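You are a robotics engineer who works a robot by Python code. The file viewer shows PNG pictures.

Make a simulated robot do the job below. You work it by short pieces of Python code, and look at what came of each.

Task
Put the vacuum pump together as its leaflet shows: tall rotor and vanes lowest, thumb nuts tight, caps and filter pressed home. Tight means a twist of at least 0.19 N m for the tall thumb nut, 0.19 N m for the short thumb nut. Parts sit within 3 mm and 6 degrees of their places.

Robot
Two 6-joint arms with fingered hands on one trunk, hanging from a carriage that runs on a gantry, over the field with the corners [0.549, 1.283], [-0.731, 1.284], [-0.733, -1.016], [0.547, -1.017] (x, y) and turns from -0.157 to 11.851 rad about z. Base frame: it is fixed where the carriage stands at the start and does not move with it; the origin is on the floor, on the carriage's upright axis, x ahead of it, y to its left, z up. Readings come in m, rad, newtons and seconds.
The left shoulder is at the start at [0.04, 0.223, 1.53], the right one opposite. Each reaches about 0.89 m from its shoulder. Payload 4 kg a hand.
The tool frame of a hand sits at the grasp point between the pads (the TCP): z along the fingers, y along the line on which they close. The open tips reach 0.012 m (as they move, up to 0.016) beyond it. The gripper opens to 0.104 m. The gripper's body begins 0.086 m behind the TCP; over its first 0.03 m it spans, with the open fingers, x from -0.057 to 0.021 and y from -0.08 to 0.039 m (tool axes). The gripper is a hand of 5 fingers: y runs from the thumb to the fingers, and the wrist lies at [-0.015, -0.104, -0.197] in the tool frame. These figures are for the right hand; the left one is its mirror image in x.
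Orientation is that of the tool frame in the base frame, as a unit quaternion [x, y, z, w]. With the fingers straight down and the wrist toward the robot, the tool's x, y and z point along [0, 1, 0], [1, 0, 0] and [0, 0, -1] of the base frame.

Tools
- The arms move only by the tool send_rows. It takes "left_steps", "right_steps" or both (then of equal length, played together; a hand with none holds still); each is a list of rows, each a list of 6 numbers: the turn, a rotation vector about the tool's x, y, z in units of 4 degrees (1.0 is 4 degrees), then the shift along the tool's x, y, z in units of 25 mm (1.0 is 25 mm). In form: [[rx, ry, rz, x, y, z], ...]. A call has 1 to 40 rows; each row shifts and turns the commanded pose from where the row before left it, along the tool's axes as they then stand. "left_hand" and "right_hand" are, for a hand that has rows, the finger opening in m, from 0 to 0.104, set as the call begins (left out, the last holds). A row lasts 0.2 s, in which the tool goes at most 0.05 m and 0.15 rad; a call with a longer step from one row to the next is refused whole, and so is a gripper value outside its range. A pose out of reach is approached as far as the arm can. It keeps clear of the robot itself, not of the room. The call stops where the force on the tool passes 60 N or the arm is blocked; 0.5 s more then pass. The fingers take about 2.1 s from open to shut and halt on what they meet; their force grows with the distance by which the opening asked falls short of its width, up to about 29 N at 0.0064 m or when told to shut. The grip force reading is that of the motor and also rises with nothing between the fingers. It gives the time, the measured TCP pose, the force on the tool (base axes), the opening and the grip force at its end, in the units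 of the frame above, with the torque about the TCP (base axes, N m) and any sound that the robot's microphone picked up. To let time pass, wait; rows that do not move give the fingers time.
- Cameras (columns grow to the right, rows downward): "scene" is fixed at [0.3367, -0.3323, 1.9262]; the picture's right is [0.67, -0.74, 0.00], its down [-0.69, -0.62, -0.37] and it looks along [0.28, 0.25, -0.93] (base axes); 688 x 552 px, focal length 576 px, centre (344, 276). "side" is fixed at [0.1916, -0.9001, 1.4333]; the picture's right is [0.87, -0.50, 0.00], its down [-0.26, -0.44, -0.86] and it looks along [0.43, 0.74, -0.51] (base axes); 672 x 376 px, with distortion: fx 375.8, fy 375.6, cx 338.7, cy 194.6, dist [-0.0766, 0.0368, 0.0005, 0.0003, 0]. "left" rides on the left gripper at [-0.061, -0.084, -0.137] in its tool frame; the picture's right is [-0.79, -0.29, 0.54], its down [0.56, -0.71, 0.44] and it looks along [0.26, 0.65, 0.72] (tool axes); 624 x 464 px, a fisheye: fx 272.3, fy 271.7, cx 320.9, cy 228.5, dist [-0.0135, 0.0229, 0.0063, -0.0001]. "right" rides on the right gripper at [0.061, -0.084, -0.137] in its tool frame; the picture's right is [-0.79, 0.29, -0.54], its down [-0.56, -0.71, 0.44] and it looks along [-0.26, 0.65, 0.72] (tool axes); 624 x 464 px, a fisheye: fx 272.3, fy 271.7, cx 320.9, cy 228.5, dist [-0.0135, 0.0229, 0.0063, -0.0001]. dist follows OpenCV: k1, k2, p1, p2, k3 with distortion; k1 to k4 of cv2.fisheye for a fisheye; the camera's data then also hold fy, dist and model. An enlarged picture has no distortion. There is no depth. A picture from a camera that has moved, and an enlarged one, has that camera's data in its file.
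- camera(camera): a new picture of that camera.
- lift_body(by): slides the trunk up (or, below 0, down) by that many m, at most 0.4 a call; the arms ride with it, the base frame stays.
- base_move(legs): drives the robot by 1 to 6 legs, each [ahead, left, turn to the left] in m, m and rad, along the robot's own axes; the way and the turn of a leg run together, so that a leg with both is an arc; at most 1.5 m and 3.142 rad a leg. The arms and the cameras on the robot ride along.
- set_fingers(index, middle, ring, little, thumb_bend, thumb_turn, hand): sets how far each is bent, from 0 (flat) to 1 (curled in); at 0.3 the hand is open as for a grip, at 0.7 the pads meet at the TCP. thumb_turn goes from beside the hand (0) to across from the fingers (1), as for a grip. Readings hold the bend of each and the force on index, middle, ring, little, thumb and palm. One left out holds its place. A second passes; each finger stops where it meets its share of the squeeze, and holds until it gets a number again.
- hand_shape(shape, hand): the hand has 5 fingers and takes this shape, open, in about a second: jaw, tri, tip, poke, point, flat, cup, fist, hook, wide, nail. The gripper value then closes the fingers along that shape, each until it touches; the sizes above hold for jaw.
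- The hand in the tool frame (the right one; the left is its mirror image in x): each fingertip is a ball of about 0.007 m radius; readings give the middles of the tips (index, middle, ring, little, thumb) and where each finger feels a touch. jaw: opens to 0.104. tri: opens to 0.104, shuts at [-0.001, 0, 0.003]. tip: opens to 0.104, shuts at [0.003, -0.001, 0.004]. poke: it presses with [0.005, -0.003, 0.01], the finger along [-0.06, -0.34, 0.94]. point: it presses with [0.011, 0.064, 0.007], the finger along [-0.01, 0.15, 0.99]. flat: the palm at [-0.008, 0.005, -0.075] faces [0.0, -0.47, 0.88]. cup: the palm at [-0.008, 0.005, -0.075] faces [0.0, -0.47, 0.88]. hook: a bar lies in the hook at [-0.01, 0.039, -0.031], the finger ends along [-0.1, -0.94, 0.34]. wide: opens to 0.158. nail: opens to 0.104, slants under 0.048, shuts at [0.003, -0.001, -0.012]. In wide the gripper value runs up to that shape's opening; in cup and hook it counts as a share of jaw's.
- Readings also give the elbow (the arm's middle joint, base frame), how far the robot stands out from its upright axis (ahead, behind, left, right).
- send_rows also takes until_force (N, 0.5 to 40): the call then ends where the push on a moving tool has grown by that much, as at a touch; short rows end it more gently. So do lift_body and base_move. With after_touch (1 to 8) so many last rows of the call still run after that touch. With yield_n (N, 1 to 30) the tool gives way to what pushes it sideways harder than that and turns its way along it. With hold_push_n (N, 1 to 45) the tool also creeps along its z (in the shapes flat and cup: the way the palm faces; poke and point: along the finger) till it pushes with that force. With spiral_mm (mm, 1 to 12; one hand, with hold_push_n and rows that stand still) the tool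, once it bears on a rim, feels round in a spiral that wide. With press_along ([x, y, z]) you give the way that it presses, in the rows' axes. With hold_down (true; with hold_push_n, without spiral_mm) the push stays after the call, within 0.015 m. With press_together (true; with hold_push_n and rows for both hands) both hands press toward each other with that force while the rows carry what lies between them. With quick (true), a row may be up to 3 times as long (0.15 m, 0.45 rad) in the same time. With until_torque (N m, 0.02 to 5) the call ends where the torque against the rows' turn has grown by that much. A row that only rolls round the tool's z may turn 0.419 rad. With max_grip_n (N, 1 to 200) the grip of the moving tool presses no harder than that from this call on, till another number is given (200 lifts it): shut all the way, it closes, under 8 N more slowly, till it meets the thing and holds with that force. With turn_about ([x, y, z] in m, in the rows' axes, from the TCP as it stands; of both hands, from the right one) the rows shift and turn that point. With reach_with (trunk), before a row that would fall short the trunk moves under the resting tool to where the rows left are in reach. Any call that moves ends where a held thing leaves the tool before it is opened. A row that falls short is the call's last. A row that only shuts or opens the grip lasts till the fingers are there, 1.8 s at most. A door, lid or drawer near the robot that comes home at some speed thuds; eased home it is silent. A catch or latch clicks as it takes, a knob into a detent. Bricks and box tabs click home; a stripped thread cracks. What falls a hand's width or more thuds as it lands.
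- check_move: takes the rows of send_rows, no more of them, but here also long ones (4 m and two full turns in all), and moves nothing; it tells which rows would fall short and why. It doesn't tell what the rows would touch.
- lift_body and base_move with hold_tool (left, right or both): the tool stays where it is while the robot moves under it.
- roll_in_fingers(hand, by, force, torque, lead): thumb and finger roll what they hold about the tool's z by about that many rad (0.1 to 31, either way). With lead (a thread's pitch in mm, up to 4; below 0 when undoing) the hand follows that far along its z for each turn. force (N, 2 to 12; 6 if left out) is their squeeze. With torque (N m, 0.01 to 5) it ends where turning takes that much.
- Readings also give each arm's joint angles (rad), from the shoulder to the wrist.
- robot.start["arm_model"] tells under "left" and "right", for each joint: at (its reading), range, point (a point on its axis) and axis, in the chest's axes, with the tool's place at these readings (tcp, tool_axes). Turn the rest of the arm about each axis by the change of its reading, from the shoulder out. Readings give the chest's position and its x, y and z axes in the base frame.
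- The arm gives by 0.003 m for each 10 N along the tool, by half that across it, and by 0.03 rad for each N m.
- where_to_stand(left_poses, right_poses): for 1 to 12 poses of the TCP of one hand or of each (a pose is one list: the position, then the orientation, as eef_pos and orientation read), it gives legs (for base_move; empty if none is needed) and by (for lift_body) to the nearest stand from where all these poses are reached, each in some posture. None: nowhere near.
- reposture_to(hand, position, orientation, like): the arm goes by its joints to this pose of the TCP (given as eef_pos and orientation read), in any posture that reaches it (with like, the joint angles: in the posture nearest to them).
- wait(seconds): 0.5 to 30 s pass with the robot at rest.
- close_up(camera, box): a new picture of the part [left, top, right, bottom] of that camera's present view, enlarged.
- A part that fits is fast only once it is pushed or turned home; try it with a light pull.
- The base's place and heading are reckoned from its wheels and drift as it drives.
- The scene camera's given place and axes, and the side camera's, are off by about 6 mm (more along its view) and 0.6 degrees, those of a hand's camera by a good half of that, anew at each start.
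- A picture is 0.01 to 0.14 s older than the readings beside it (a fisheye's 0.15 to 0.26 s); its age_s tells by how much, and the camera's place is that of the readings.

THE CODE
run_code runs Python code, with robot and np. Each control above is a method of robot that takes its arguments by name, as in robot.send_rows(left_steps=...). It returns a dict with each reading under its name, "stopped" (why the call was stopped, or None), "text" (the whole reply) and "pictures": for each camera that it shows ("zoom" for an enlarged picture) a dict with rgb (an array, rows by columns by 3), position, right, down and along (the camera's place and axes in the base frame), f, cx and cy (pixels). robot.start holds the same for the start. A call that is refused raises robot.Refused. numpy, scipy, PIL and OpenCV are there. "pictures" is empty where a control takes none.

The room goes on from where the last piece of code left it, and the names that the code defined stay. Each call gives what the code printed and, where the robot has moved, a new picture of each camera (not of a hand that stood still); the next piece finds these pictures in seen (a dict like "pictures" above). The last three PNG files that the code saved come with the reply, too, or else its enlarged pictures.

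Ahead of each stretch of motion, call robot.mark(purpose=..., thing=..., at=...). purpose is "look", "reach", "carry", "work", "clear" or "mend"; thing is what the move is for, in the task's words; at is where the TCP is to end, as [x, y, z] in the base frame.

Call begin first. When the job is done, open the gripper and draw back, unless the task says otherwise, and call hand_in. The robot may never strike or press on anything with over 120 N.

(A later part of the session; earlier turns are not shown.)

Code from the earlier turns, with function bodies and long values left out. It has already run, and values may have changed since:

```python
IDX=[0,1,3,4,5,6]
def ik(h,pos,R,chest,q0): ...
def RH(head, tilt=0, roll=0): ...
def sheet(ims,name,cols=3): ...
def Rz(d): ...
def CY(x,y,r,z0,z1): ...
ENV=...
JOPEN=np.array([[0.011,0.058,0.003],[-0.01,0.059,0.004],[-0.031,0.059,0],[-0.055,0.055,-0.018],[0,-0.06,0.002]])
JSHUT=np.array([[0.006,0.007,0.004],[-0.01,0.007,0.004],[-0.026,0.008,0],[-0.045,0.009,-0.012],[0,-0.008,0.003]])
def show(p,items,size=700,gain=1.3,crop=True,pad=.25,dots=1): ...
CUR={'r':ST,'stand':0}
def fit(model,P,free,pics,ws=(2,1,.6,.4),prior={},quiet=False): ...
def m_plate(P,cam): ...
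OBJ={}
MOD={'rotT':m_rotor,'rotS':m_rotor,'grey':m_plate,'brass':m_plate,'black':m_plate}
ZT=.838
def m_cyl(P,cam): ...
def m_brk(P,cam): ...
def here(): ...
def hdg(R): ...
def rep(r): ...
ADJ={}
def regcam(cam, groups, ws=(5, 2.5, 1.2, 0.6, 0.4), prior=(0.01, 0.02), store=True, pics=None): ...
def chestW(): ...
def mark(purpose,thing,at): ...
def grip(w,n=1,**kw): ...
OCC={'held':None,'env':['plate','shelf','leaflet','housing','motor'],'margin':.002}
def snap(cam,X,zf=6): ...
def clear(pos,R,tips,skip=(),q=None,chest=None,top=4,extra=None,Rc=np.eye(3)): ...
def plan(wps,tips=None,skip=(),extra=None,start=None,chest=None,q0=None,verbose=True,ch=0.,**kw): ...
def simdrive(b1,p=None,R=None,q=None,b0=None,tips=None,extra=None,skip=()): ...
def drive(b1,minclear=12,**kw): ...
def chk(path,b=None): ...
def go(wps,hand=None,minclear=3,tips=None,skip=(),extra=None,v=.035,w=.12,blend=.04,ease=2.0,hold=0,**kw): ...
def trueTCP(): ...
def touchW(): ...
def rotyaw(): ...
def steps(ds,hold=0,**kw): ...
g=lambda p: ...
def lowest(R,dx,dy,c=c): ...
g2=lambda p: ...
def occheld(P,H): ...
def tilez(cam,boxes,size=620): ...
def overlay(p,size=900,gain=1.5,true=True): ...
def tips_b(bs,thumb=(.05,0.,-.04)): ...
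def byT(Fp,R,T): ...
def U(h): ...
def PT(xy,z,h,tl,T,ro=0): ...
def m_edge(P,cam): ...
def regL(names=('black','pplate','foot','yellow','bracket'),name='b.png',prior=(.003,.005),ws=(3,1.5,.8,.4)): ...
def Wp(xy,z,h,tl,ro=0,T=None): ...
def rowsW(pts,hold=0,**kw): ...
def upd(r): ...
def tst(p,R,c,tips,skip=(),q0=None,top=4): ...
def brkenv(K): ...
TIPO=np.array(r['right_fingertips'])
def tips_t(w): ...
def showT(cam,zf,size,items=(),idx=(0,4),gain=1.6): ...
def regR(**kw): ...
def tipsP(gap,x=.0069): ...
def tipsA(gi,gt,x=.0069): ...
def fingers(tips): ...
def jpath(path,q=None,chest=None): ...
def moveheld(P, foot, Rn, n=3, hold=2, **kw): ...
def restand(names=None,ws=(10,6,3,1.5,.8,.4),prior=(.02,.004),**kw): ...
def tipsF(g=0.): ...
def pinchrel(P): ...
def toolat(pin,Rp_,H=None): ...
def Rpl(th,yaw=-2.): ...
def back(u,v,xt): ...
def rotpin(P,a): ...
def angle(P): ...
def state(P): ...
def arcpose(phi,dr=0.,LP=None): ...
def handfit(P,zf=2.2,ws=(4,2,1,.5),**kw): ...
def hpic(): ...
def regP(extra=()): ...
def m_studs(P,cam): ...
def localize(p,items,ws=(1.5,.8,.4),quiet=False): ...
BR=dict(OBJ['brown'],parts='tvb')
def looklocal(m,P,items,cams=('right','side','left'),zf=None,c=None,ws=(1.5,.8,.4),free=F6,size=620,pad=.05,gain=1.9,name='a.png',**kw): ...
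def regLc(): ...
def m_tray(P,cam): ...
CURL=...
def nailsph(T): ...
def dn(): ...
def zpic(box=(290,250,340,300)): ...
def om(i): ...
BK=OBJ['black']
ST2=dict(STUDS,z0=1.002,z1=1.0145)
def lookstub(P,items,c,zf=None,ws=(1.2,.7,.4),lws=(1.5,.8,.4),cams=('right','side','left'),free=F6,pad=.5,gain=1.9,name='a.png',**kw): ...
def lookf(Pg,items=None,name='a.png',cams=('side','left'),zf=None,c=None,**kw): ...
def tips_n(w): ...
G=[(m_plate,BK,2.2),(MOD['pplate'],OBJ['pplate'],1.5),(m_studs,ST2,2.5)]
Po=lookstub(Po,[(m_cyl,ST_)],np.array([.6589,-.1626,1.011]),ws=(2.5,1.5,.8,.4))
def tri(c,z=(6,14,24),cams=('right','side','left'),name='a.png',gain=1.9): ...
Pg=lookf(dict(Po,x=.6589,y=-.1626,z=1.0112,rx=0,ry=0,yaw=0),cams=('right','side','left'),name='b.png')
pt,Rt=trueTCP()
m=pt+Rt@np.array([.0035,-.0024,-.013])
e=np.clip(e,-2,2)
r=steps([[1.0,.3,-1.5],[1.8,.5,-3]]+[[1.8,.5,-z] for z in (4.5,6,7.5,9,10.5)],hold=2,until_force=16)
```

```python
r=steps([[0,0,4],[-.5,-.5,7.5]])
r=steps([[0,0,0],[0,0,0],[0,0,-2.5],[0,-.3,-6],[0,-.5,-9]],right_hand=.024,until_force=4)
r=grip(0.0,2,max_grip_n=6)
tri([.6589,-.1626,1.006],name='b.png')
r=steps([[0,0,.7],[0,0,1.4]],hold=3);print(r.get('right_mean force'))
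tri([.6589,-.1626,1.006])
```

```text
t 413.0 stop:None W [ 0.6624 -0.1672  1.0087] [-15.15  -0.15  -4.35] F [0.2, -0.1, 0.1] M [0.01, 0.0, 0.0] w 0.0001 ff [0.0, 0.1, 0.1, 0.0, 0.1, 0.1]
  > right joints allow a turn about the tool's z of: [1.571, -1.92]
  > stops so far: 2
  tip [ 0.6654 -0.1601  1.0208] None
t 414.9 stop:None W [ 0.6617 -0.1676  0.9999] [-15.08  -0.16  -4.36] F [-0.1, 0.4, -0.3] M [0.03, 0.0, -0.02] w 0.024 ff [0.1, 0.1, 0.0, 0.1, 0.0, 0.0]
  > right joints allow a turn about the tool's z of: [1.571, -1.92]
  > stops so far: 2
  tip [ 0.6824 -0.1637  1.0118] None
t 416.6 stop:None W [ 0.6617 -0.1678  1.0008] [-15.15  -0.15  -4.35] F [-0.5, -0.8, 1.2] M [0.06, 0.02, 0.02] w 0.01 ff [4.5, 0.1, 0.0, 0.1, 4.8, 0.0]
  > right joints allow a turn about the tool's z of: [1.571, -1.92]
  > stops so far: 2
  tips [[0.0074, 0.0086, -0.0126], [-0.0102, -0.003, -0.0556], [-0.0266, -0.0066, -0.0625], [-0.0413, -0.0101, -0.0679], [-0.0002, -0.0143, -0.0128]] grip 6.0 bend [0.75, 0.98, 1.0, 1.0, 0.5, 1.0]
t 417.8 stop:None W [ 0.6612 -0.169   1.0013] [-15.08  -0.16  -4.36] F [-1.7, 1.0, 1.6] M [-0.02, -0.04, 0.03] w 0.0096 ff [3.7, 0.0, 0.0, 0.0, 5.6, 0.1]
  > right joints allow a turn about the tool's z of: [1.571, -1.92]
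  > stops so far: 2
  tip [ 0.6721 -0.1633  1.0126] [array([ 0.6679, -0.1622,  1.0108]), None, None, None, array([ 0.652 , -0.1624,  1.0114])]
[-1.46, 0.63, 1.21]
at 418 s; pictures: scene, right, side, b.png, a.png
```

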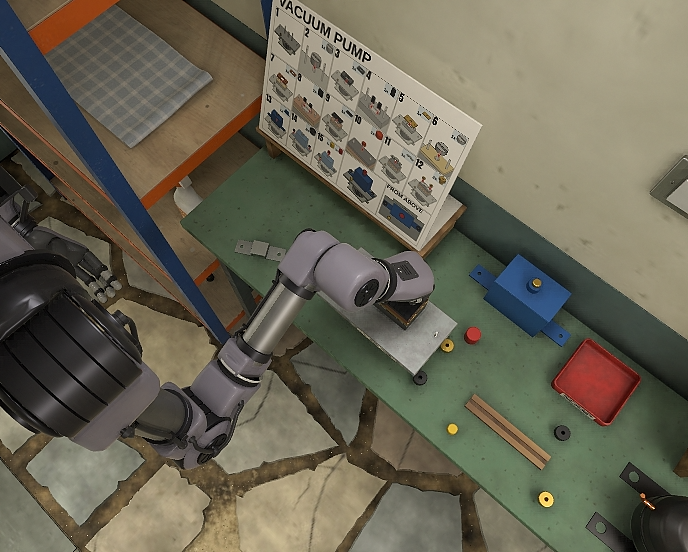

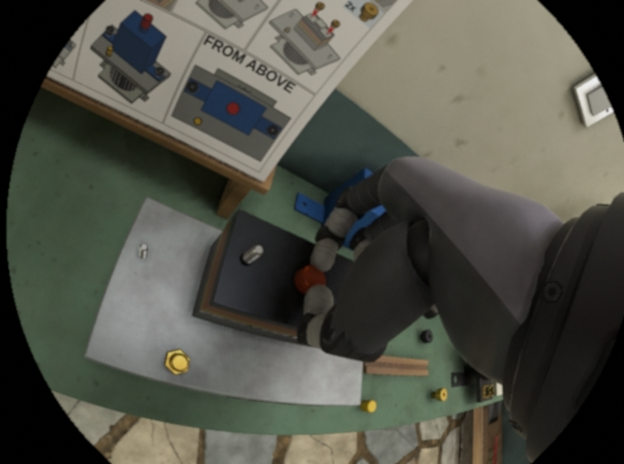

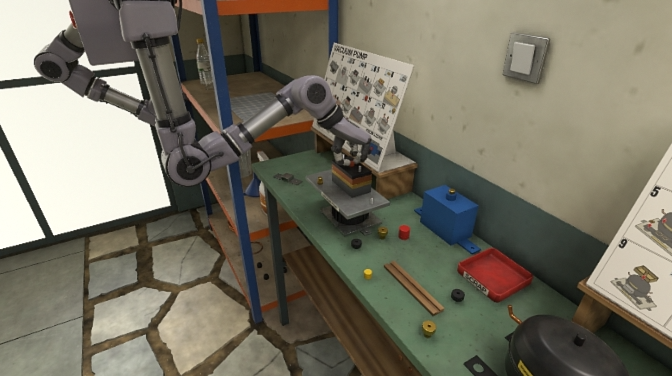

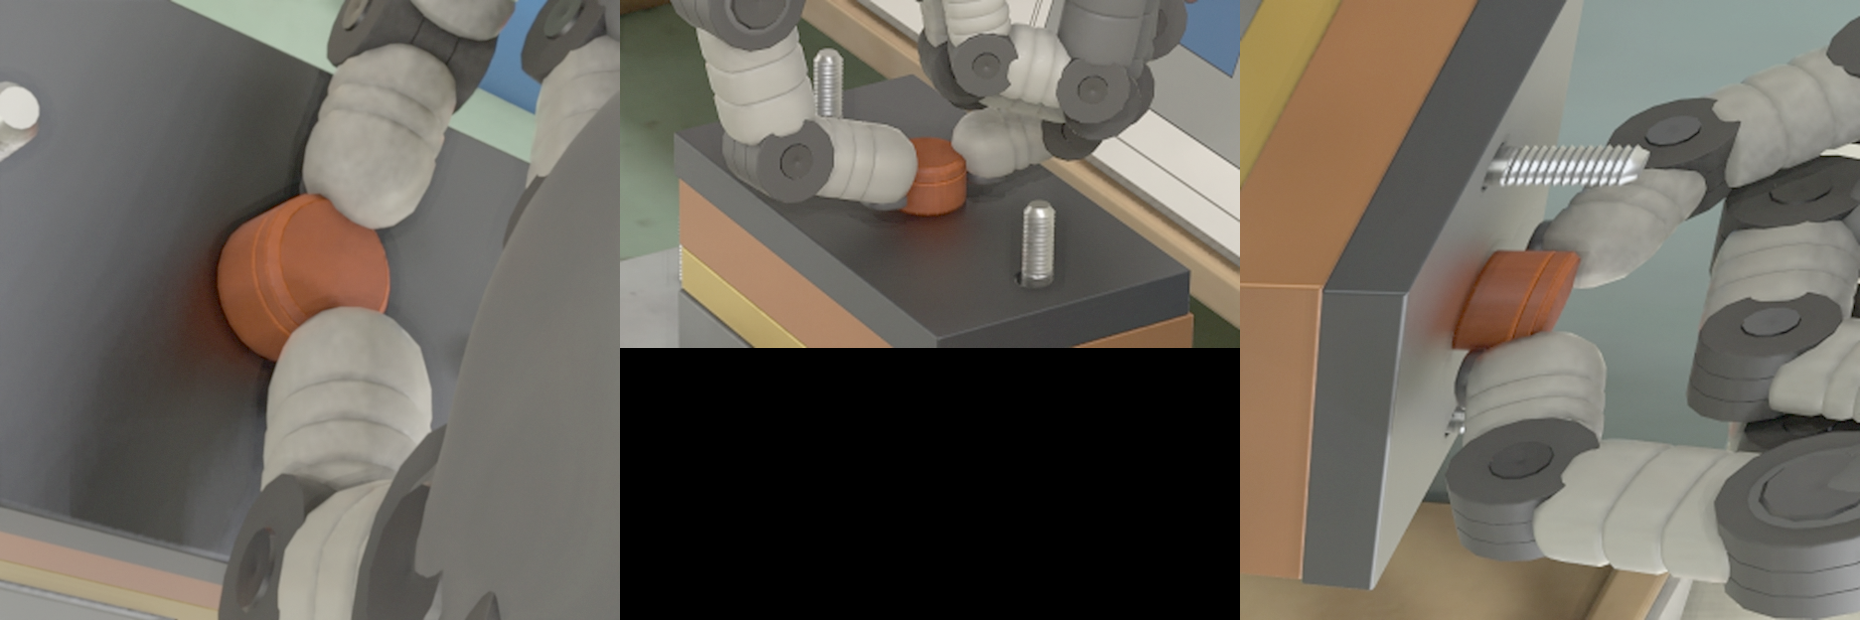

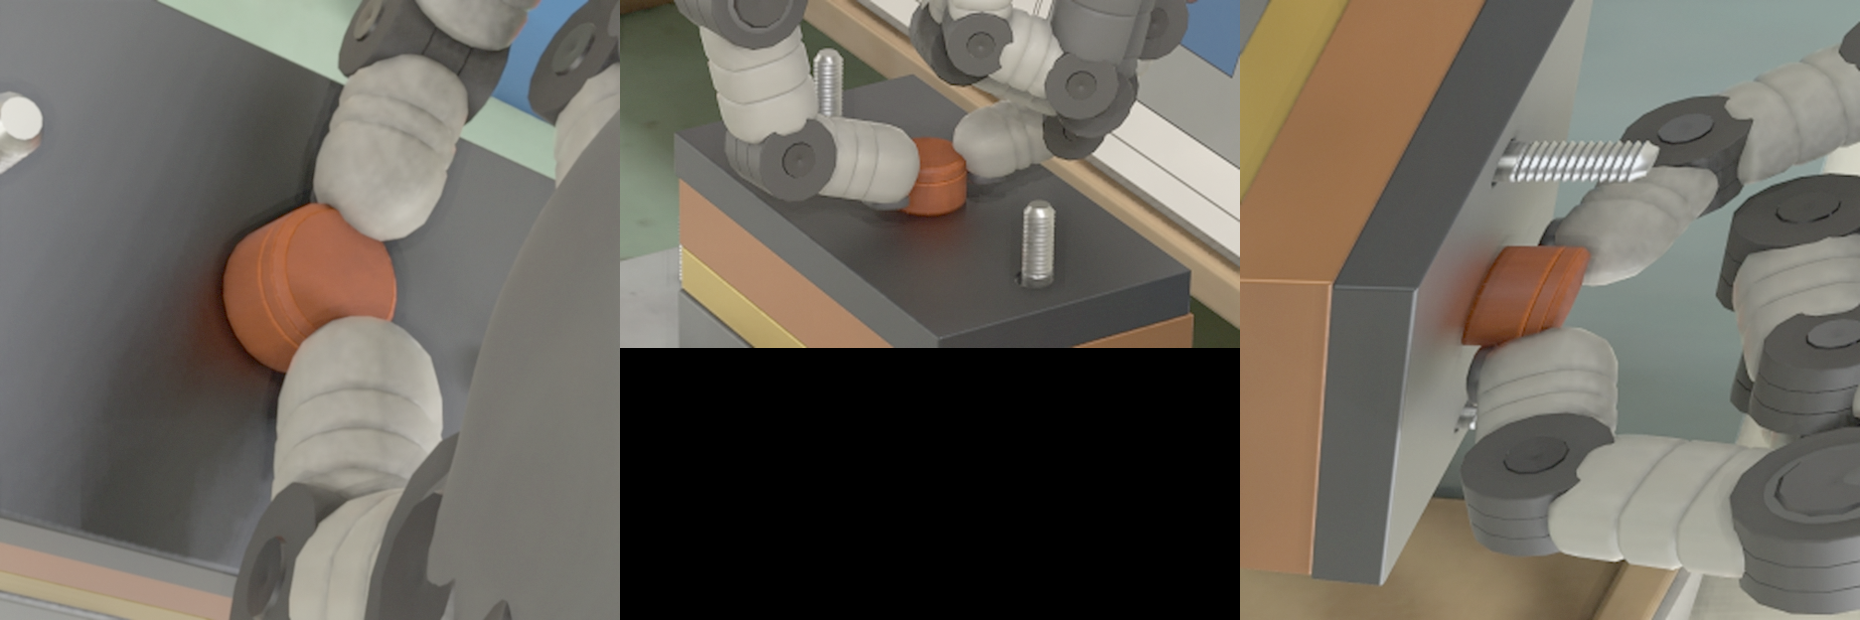

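```python
r=steps([[0,0,1.2],[0,0,2.5]],hold=2);print(r.get('right_mean force'))
tri([.6589,-.1626,1.006])
```

```text
t 418.7 stop:None W [ 0.6616 -0.1699  1.0025] [-15.15  -0.06  -4.42] F [-0.6, 1.1, -0.5] M [0.0, -0.04, 0.0] w 0.0069 ff [4.8, 0.0, 0.0, 0.1, 5.5, 0.0]
  > right joints allow a turn about the tool's z of: [1.571, -1.92]
  > stops so far: 2
  tip [ 0.6714 -0.1644  1.0139] [array([ 0.666 , -0.1649,  1.0109]), None, None, None, array([ 0.6523, -0.1638,  1.0097])]
[-0.56, 1.06, 0.51]
at 419 s; pictures: scene, side, a.png
```

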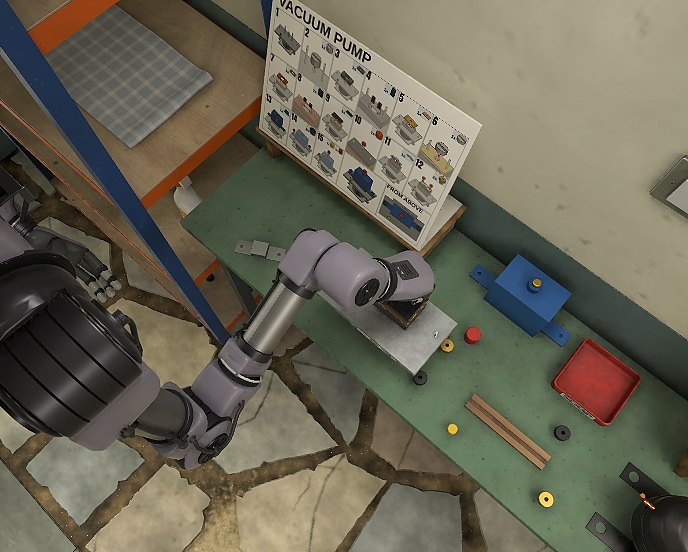

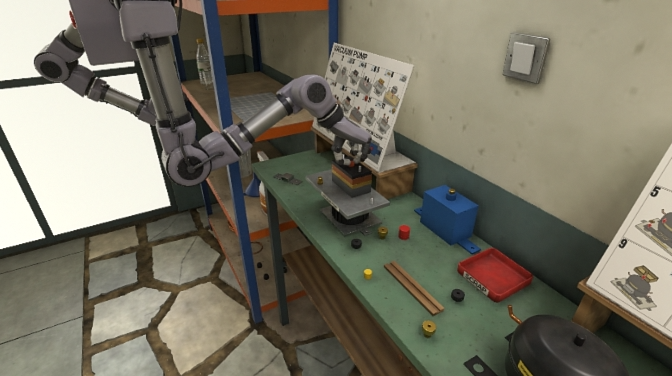

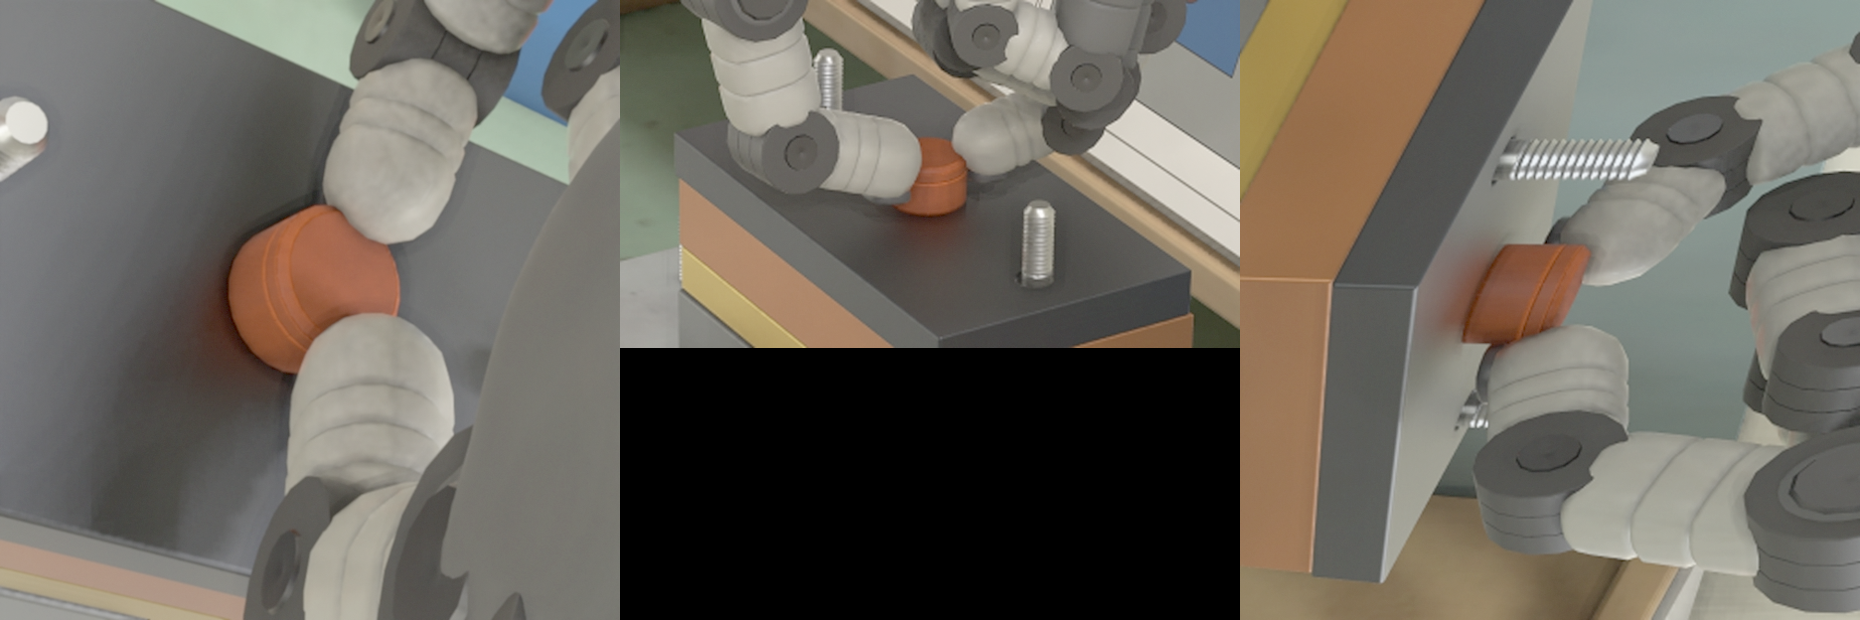

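```python
K=OBJ['bracket'];print(K)
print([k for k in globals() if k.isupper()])
print(TIPO);print(CURL)
def tips_tri(w):
    s=w/.104;T=TIPO.copy();T[0]=JSHUT[0]*(1-s)+JOPEN[0]*s;T[1]=JSHUT[1]*(1-s)+JOPEN[1]*s;T[4]=JSHUT[4]*(1-s)+JOPEN[4]*s;return T
T=tips_tri(.046);cz=chestW()[0][2]
Rp=RH(28.3,0,0);pp=np.array([K['x'],K['y'],ZT+.0125+.0035])
for b in [(0.2275,0.1563,0),(0.21,0.2,0),(0.2,0.24,0),(0.185,0.275,0),(0.17,0.32,0),(0.2275,0.1563,15),(0.2275,0.1563,25)]:
    c=np.array([b[0],b[1],cz]);Rc=Rz(b[2])
    q,e=ik('right',Rc.T@(pp-c)+c,Rc.T@Rp,c,np.array(CUR['r']['right_joint angles']))
    print(b,round(e,4),np.round(q[IDX],2),clear(pp,Rp,T,('bracket',),q,c,4,None,Rc))
```

```text
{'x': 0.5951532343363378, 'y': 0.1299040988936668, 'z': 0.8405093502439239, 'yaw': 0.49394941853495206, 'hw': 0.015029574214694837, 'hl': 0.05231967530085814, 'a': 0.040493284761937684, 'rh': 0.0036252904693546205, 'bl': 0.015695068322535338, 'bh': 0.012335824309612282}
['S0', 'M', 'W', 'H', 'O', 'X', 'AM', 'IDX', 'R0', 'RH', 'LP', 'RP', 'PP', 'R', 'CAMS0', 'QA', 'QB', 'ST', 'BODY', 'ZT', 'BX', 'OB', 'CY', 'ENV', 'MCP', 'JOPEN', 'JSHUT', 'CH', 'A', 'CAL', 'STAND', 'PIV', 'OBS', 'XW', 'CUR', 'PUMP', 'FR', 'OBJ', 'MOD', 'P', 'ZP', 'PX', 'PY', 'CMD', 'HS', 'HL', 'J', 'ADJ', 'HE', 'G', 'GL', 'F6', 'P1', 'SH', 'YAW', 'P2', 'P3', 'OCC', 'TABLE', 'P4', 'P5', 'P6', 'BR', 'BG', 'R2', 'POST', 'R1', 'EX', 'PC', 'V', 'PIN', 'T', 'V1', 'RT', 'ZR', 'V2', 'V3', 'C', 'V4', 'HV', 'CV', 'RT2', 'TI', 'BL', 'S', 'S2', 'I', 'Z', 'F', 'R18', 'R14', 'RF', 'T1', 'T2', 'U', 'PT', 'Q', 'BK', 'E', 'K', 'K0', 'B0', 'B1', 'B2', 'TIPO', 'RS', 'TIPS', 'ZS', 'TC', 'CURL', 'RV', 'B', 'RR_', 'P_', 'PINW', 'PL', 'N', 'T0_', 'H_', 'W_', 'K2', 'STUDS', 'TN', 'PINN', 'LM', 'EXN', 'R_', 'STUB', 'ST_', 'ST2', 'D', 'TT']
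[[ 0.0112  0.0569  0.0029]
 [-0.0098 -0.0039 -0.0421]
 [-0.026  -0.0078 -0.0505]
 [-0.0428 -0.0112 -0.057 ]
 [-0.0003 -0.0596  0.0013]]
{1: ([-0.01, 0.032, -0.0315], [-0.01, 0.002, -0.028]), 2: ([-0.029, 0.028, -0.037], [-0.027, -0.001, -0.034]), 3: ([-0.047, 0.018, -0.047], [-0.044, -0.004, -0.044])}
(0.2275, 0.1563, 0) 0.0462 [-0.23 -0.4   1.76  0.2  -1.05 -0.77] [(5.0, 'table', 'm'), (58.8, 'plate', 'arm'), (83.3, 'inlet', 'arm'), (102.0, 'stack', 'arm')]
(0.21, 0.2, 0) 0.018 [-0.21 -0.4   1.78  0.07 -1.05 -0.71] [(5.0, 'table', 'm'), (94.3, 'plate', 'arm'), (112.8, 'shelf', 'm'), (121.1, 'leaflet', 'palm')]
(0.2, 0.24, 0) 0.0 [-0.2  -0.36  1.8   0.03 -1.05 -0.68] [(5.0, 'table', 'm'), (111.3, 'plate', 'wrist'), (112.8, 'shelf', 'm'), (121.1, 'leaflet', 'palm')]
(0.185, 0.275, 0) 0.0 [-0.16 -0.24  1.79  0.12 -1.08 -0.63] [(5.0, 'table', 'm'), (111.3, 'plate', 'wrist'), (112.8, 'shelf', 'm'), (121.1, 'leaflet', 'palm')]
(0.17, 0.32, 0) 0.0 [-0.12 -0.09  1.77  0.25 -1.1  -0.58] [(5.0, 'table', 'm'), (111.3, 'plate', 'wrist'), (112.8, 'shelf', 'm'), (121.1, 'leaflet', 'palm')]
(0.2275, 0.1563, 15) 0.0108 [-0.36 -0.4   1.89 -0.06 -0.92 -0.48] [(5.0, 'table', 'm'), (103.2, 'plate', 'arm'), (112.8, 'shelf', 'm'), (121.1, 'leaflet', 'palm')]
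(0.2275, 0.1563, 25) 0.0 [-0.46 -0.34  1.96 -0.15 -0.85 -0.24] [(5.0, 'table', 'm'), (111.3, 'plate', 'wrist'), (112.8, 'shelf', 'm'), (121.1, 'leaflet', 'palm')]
at 419 s; pictures: none, as the robot has not moved
```

```python
OBJ['orange']=dict(Po,x=.6584,y=-.1626,z=1.0093,rx=0,ry=0,yaw=0);ENV['stub']=CY(.6586,-.1626,.0082,.99,1.0095)
p0,R0n=here();pe=np.array([.648,-.125,1.06]);Re=RH(12,0,0)
wps=[(p0+[0,0,.025],R0n),(pe,Re)]
path=plan(wps,skip=('stack','stub'),v=.025);print(chk(path))
leg,pp_,RR_=simdrive((.172,.315,0),p=pe,R=Re,q=plan.q,tips=tips_tri(.104));print(pp_)
mark('clear','orange filter',pe)
r=grip(.03,1,max_grip_n=200)
go(wps,skip=('stack','stub'),v=.025)
r=upd(robot.hand_shape(shape='tri',hand='right'));rep(r);print(r['right_fingertips'])
mark('reach','steel bracket',pp_)
drive((.172,.315,0))
```

```text
7 rows ikerr 0.0000 margins [1.1  0.47 0.19 2.57 0.39 2.77] |j6|>1.45 qend [-0.04  0.22  2.32  0.3  -1.61 -0.01] 
   [(20.1, 'studR', 'r', 0.0), (33.1, 'studL', 't', 0.0), (74.9, 'plate', 'i', 0.0), (83.2, 'motor', 'i', 0.0), (85.0, 'leaflet', 'i', 0.0), (86.2, 'inlet', 't', 0.0)]
every row is in reach
drive [-0.054  0.158 -0.001] [(51.3, 'stack', 'm', 0.08), (51.4, 'studL', 'm', 0.08), (65.2, 'stub', 'm', 0.0), (80.1, 'post_L', 'left', 0.0), (81.4, 'leaflet', 'm', 0.0)]
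[0.5932 0.033  1.06  ]
t 420.4 stop:None W [ 0.6617 -0.1704  1.0023] [-15.15  -0.15  -4.35] F [0.8, 1.1, 1.1] M [0.0, 0.01, 0.01] w 0.0299 ff [0.0, 0.1, 0.0, 0.0, 0.0, 0.0]
  > right joints allow a turn about the tool's z of: [1.571, -1.92]
  > stops so far: 2
  tips [[0.0082, 0.0214, -0.0114], [-0.0102, -0.0039, -0.0479], [-0.026, -0.0065, -0.0558], [-0.0422, -0.0103, -0.0619], [-0.0005, -0.0235, -0.0129]] grip 0.0 bend [0.7, 0.93, 0.95, 0.96, 0.5, 1.0]
8 rows ikerr 0.0000 margins [1.1  0.47 0.19 2.57 0.39 2.76] |j6|>1.45 qend [-0.04  0.22  2.32  0.29 -1.61 -0.01] 
   [(18.8, 'studR', 'r', 0.0), (35.3, 'studL', 't', 0.0), (72.9, 'plate', 'i', 0.0), (79.8, 'leaflet', 'i', 0.0), (81.2, 'motor', 'i', 0.0), (81.6, 'inlet', 't', 0.0)]
t 422.4 stop:None W [ 0.6487 -0.1227  1.0609] [11.99  0.03  0.32] F [0.4, 1.7, 0.4] M [0.02, 0.02, 0.0] w 0.0295 ff [0.0, 0.1, 0.0, 0.0, 0.0, 0.1]
  > right joints allow a turn about the tool's z of: [0.524, -1.396]
  > stops so far: 2
  miss mm [0.73 2.33 0.9 ] deg [ 0.32  0.03 -0.01]
t 423.3 stop:None W [ 0.6487 -0.1227  1.0606] [11.92  0.05  0.48] F [0.3, -0.3, -1.0] M [-0.02, 0.03, 0.01] w 0.094 ff [0.0, 0.0, 0.1, 0.0, 0.1, 0.0]
  > stops so far: 2
[[0.0107, 0.0567, 0.0025], [-0.0101, 0.0548, 0.0041], [-0.026, -0.0065, -0.0558], [-0.0422, -0.0103, -0.0619], [-0.0004, -0.0571, 0.0019]]
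drive [-0.054  0.159 -0.001] [(49.7, 'studL', 'm', 0.08), (51.0, 'stack', 'm', 0.08), (64.2, 'stub', 'm', 0.0), (79.9, 'post_L', 'left', 0.0), (81.7, 'rack1_L', 'left', 0.0)]
t 425.3 stop:None W [0.5912 0.0378 1.0604] [11.99  0.05  0.48] F [0.3, 0.1, -0.5] M [0.0, 0.0, 0.02] w 0.0971 ff [0.0, 0.1, 0.0, 0.1, 0.1, 0.0]
  > stops so far: 2
  base [0.1692 0.3142 0.1533]
at 425 s; pictures: scene, right, left, side
```

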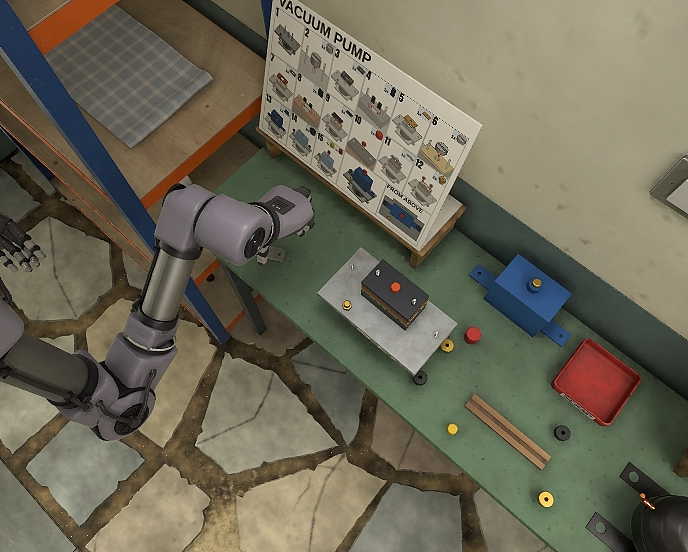

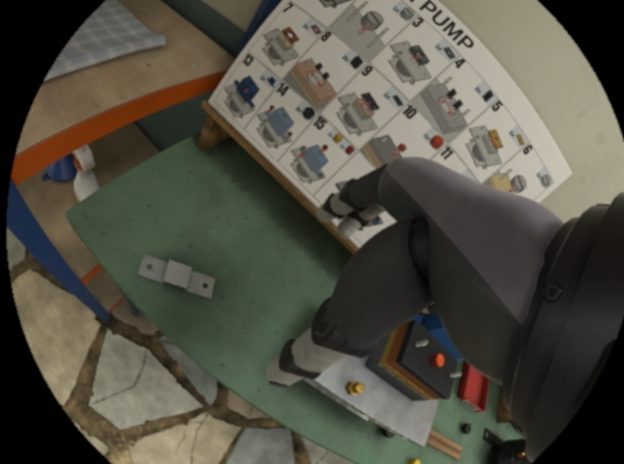

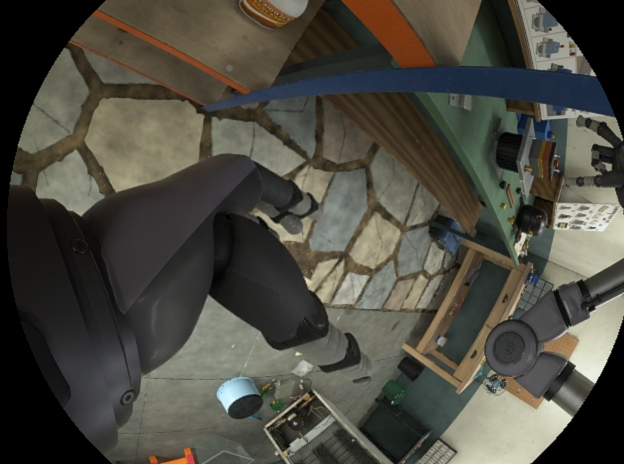

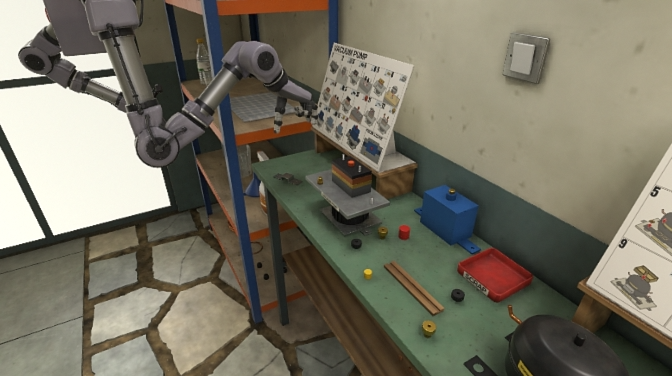

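```python
OCC['held']=None;MOD['orange']=m_cyl
ps=[snap(k,np.array([.6589,-.1626,1.0]),z) for k,z in(('side',7),('scene',7))]
ps=[localize(p,[(m_plate,dict(OBJ['brass'],parts='vb',rh=1e-4,rb=0)),(m_plate,dict(BR,parts='vb',rh=1e-4,rb=0)),(m_studs,ST2)]) for p in ps]
BK=fit(m_plate,OBJ['black'],('x','y','z','yaw'),ps,(1.5,.8,.4));OBJ['black']=BK
OBJ['orange']=fit(m_cyl,OBJ['orange'],('x','y','z'),ps,(1.5,.8,.4))
sheet([show(p,[(m_plate,BK),(m_cyl,OBJ['orange']),(m_studs,ST2)],800,pad=.05,gain=1.9,dots=.5) for p in ps],'b.png')
pics=restand(['bracket','black','pplate','yellow','blackN2'],name='a.png')
```

```text
side local shift mm [-0.21  0.2 ] 282 0.97
scene local shift mm [0.3  0.13] 282 0.89
{'x': 658.66, 'y': -162.27, 'z': 999.93, 'yaw': -0.12} [('side', 310, 0.95), ('scene', 313, 0.88)]
{'x': 658.41, 'y': -162.53, 'z': 1009.84} [('side', 109, 0.97), ('scene', 109, 0.98)]
['bracket', 'black', 'pplate']
right reg [-1.88 -3.62  1.42] [0.36 0.06 0.06] [(441, 0.84), (86, 0.59), (99, 0.69)]
stand [ 2.8036 -2.1694  0.1218] dz 0.797613471148928
at 429 s; pictures: b.png, a.png
```

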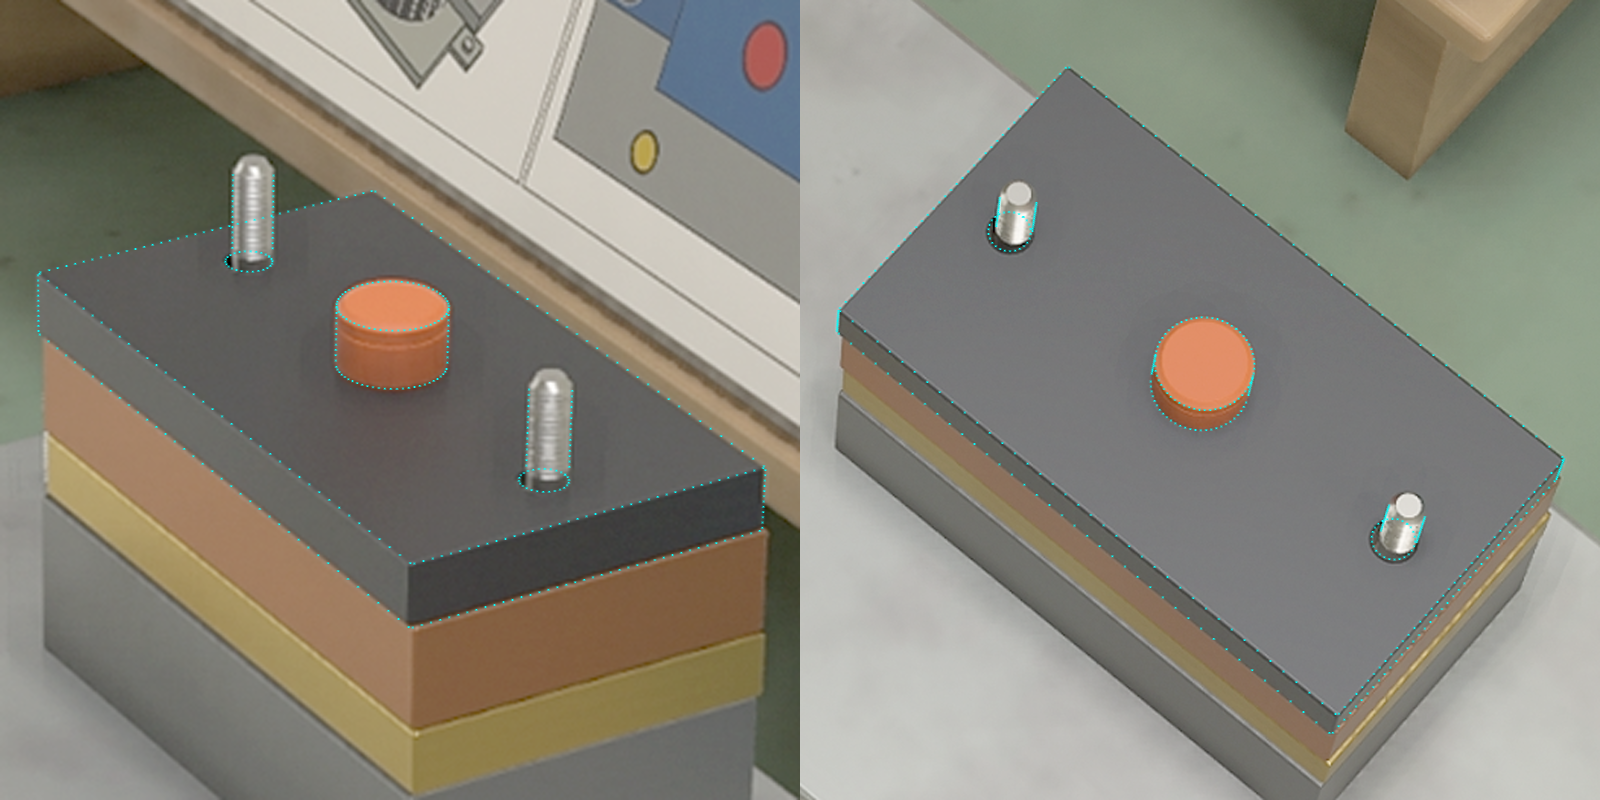

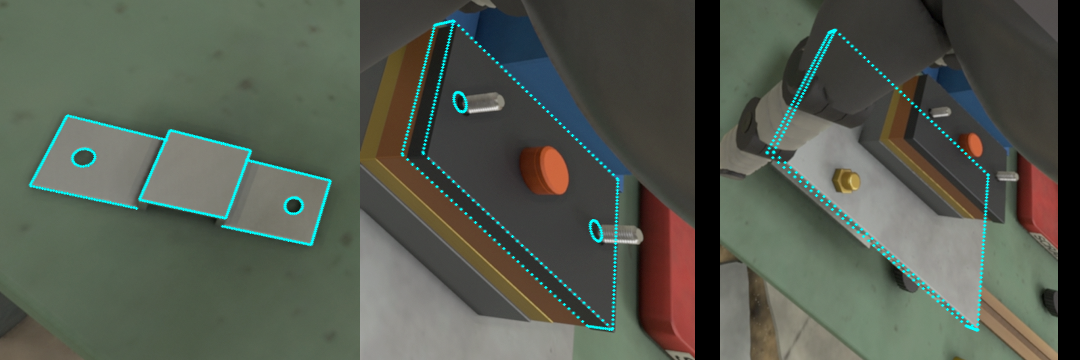

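```python
Tt=np.array(CUR['r']['right_fingertips'])
def tips_tri(w):
    s=w/.104;T=Tt.copy()
    for i in(0,1,4): T[i]=JSHUT[i]*(1-s)+JOPEN[i]*s
    return T
T=tips_tri(.05);Rp=RH(np.degrees(K['yaw']),0,0);gm=np.array([-.001,0,.0033])
pg=np.array([K['x'],K['y'],ZT+.0125])-Rp@gm
wps=[(pg+[0,-.02,.09],Rp),(pg+[0,0,.04],Rp),(pg+[0,0,.010],Rp)]
mark('reach','steel bracket',pg)
go(wps,hand=.05,tips=T,hold=2,v=.035)
regL(names=('bracket','pplate','foot','black'),name='b.png')
pt,Rt=trueTCP();print((pt-pg)*1000,hdg(Rt));print(CUR['r']['right_fingertips'])
sheet([showT('right',3,620,[(m_brk,K)],idx=(0,1,4)),showT('side',9,620,[(m_brk,K)],idx=(0,1,4)),showT('scene',7,620,[(m_brk,K)],idx=(0,1,4))],'a.png')
```

```text
9 rows ikerr 0.0000 margins [1.03 0.27 0.2  2.58 0.4  2.42] |j6|>1.12 qend [-0.12 -0.13  1.8   0.21 -1.12 -0.58] 
   [(11.1, 'bracket', 'i', 0.96), (14.8, 'table', 'm', 0.96), (107.8, 'shelf', 'm', 0.82), (112.7, 'leaflet', 'm', 0.79), (115.8, 'plate', 'flange', 0.96), (126.8, 'sL', 'l', 0.36)]
t 432.6 stop:None W [0.5957 0.1293 0.8643] [28.37 -0.31  0.08] F [-0.9, -0.3, 0.5] M [-0.03, -0.01, 0.01] w 0.0501 ff [0.0, 0.0, 0.0, 0.1, 0.0, 0.0]
  > right joints allow a turn about the tool's z of: [0.175, -1.745]
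  > stops so far: 2
  miss mm [ 1.   -1.47  0.5 ] deg [-0.08  0.31  0.07]
['bracket']
right reg [5.52 0.06 9.67] [ 0.06  3.2  -0.27] [(207, 0.81)]
true-here [-2.2 -0.8  2.5] [-0.22 -2.8   1.57]
[-1.2318 -2.3241 13.0233] [28.1481 -3.1095  1.6492]
[[0.0079, 0.0314, 0.0033], [-0.0099, 0.0319, 0.0034], [-0.0251, -0.007, -0.0553], [-0.0422, -0.0103, -0.0619], [-0.0001, -0.0332, 0.0031]]
at 433 s; pictures: scene, right, side, b.png, a.png
```

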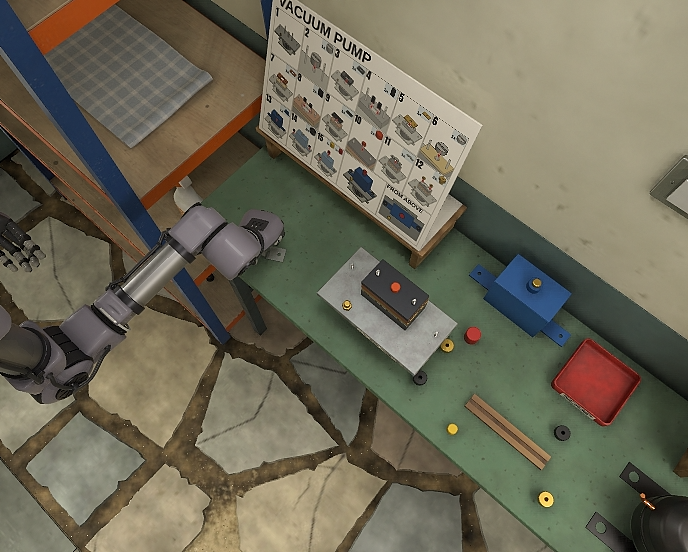

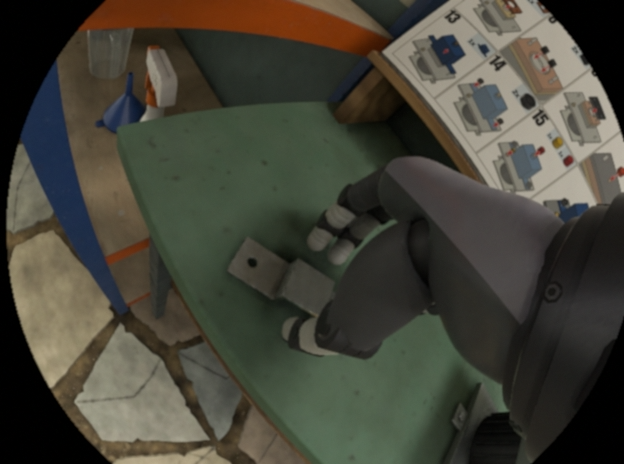

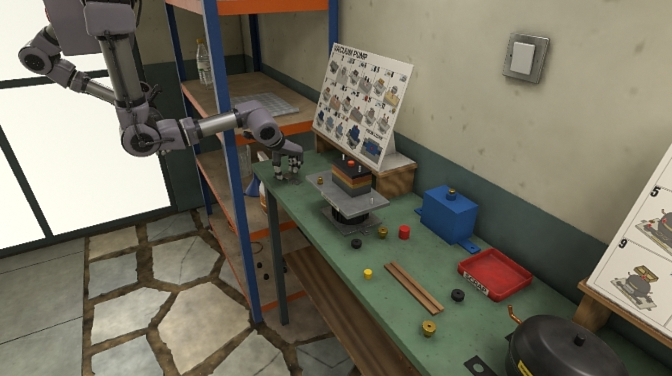

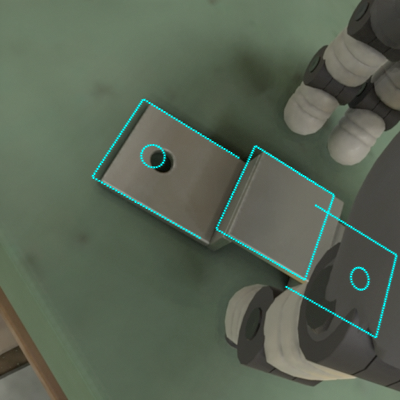

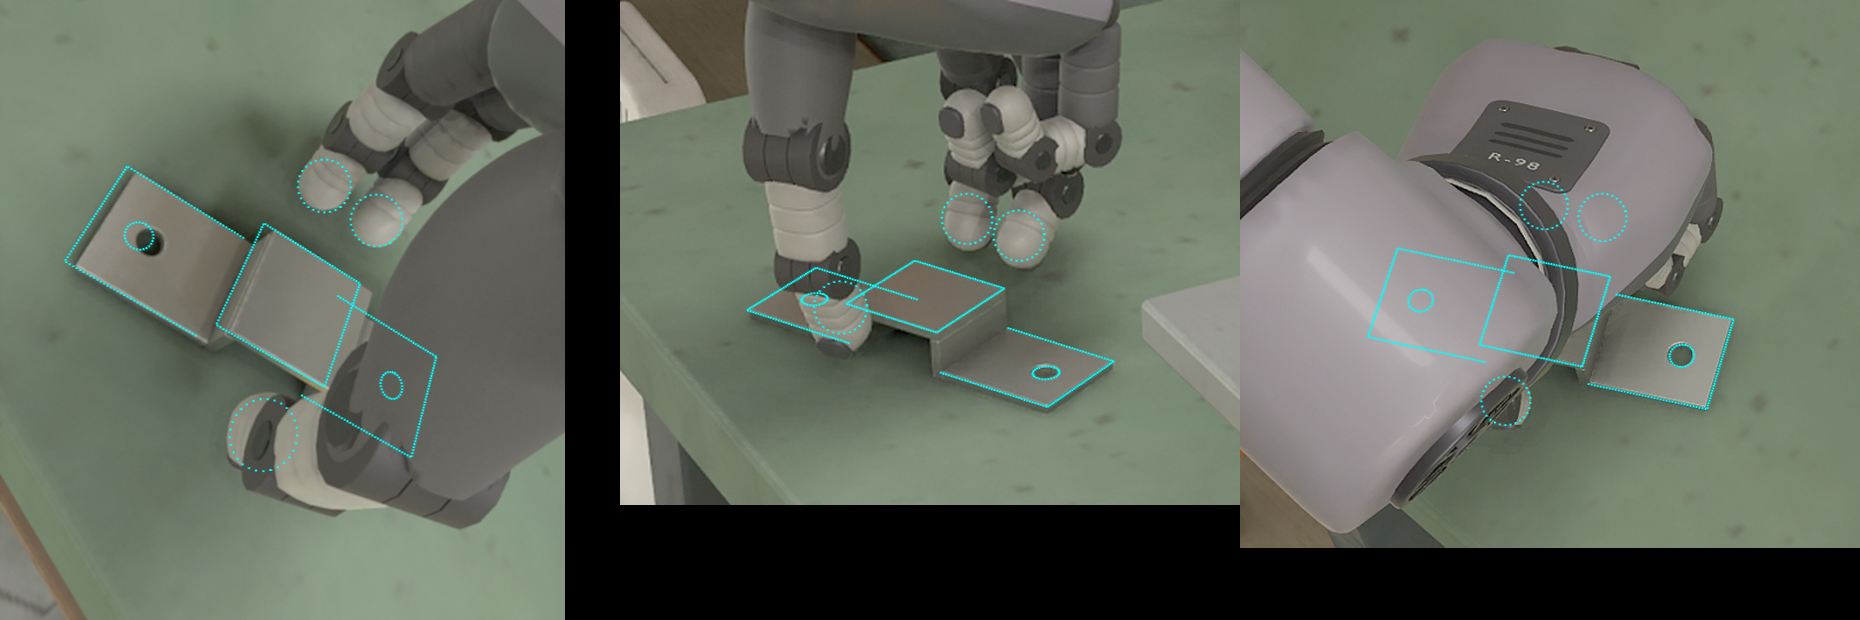

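```python
ADJ.pop('right',None)
regL(names=('bracket',),name=None,prior=(.01,.0005),ws=(6,4,2.5,1.5,.8,.4))
pt,Rt=trueTCP();print((pt-pg)*1000,hdg(Rt))
sheet([showT('right',3,620,[(m_brk,K)],idx=(0,1,4)),showT('side',9,620,[(m_brk,K)],idx=(0,1,4))],'a.png')
```

```text
['bracket']
right reg [-2.36  3.13 -0.32] [-0. -0.  0.] [(279, 0.94)]
true-here [-2.2  2.5 -2. ] [ 0. -0. -0.]
[-1.1781  1.0568  8.5028] [28.3732 -0.3148  0.0772]
at 433 s; pictures: a.png
```

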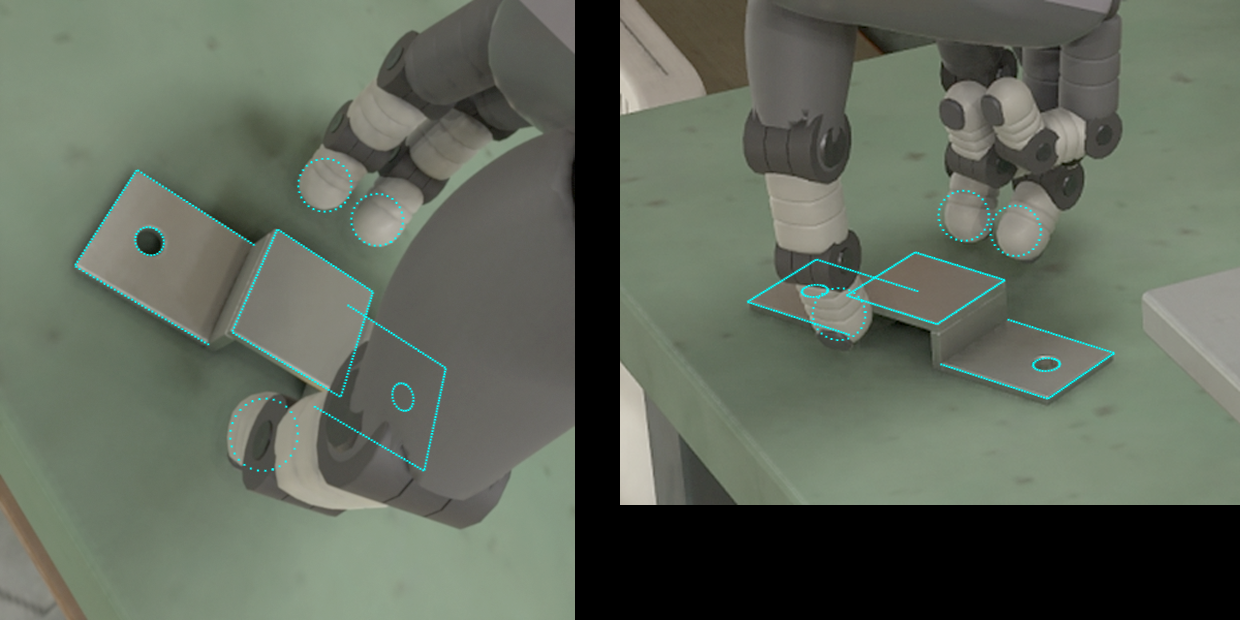

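```python
r=steps([[.5,-.5,-3],[1.2,-1.1,-6.5],[1.2,-1.1,-8.5]],right_hand=.04)
r=grip(.018,2,max_grip_n=14)
def tri2(c,cams=('right','side','scene'),z=(3,9,7),name='a.png',gain=1.6): tri(c,z,cams,name,gain)
tri2([K['x'],K['y'],ZT+.012]);print(touchW())
```

```text
t 433.7 stop:None W [0.5964 0.1277 0.8549] [28.37 -0.31  0.08] F [0.8, 0.3, 0.2] M [0.0, -0.01, 0.0] w 0.0411 ff [0.1, 0.1, 0.0, 0.1, 0.1, 0.0]
  > right joints allow a turn about the tool's z of: [0.175, -1.92]
  > stops so far: 2
  tip [0.6159 0.1481 0.8506] None
t 435.2 stop:None W [0.5962 0.1278 0.8545] [28.37 -0.31  0.08] F [0.2, -0.2, -0.5] M [0.0, -0.02, -0.03] w 0.0268 ff [8.3, 7.5, 0.0, 0.1, 11.2, 0.0]
  > right joints allow a turn about the tool's z of: [0.175, -1.92]
  > stops so far: 2
  tips [[0.0065, 0.0195, 0.0028], [-0.0102, 0.0185, 0.0029], [-0.0275, -0.0057, -0.0626], [-0.0418, -0.0091, -0.0685], [0.0008, -0.019, 0.0029]] grip 13.9 bend [0.62, 0.62, 1.0, 1.0, 0.6, 1.0]
[array([0.6058, 0.1447, 0.8547]), array([0.6156, 0.1247, 0.8512]), None, None, array([0.5848, 0.1215, 0.8528])]
at 435 s; pictures: scene, right, side, a.png
```

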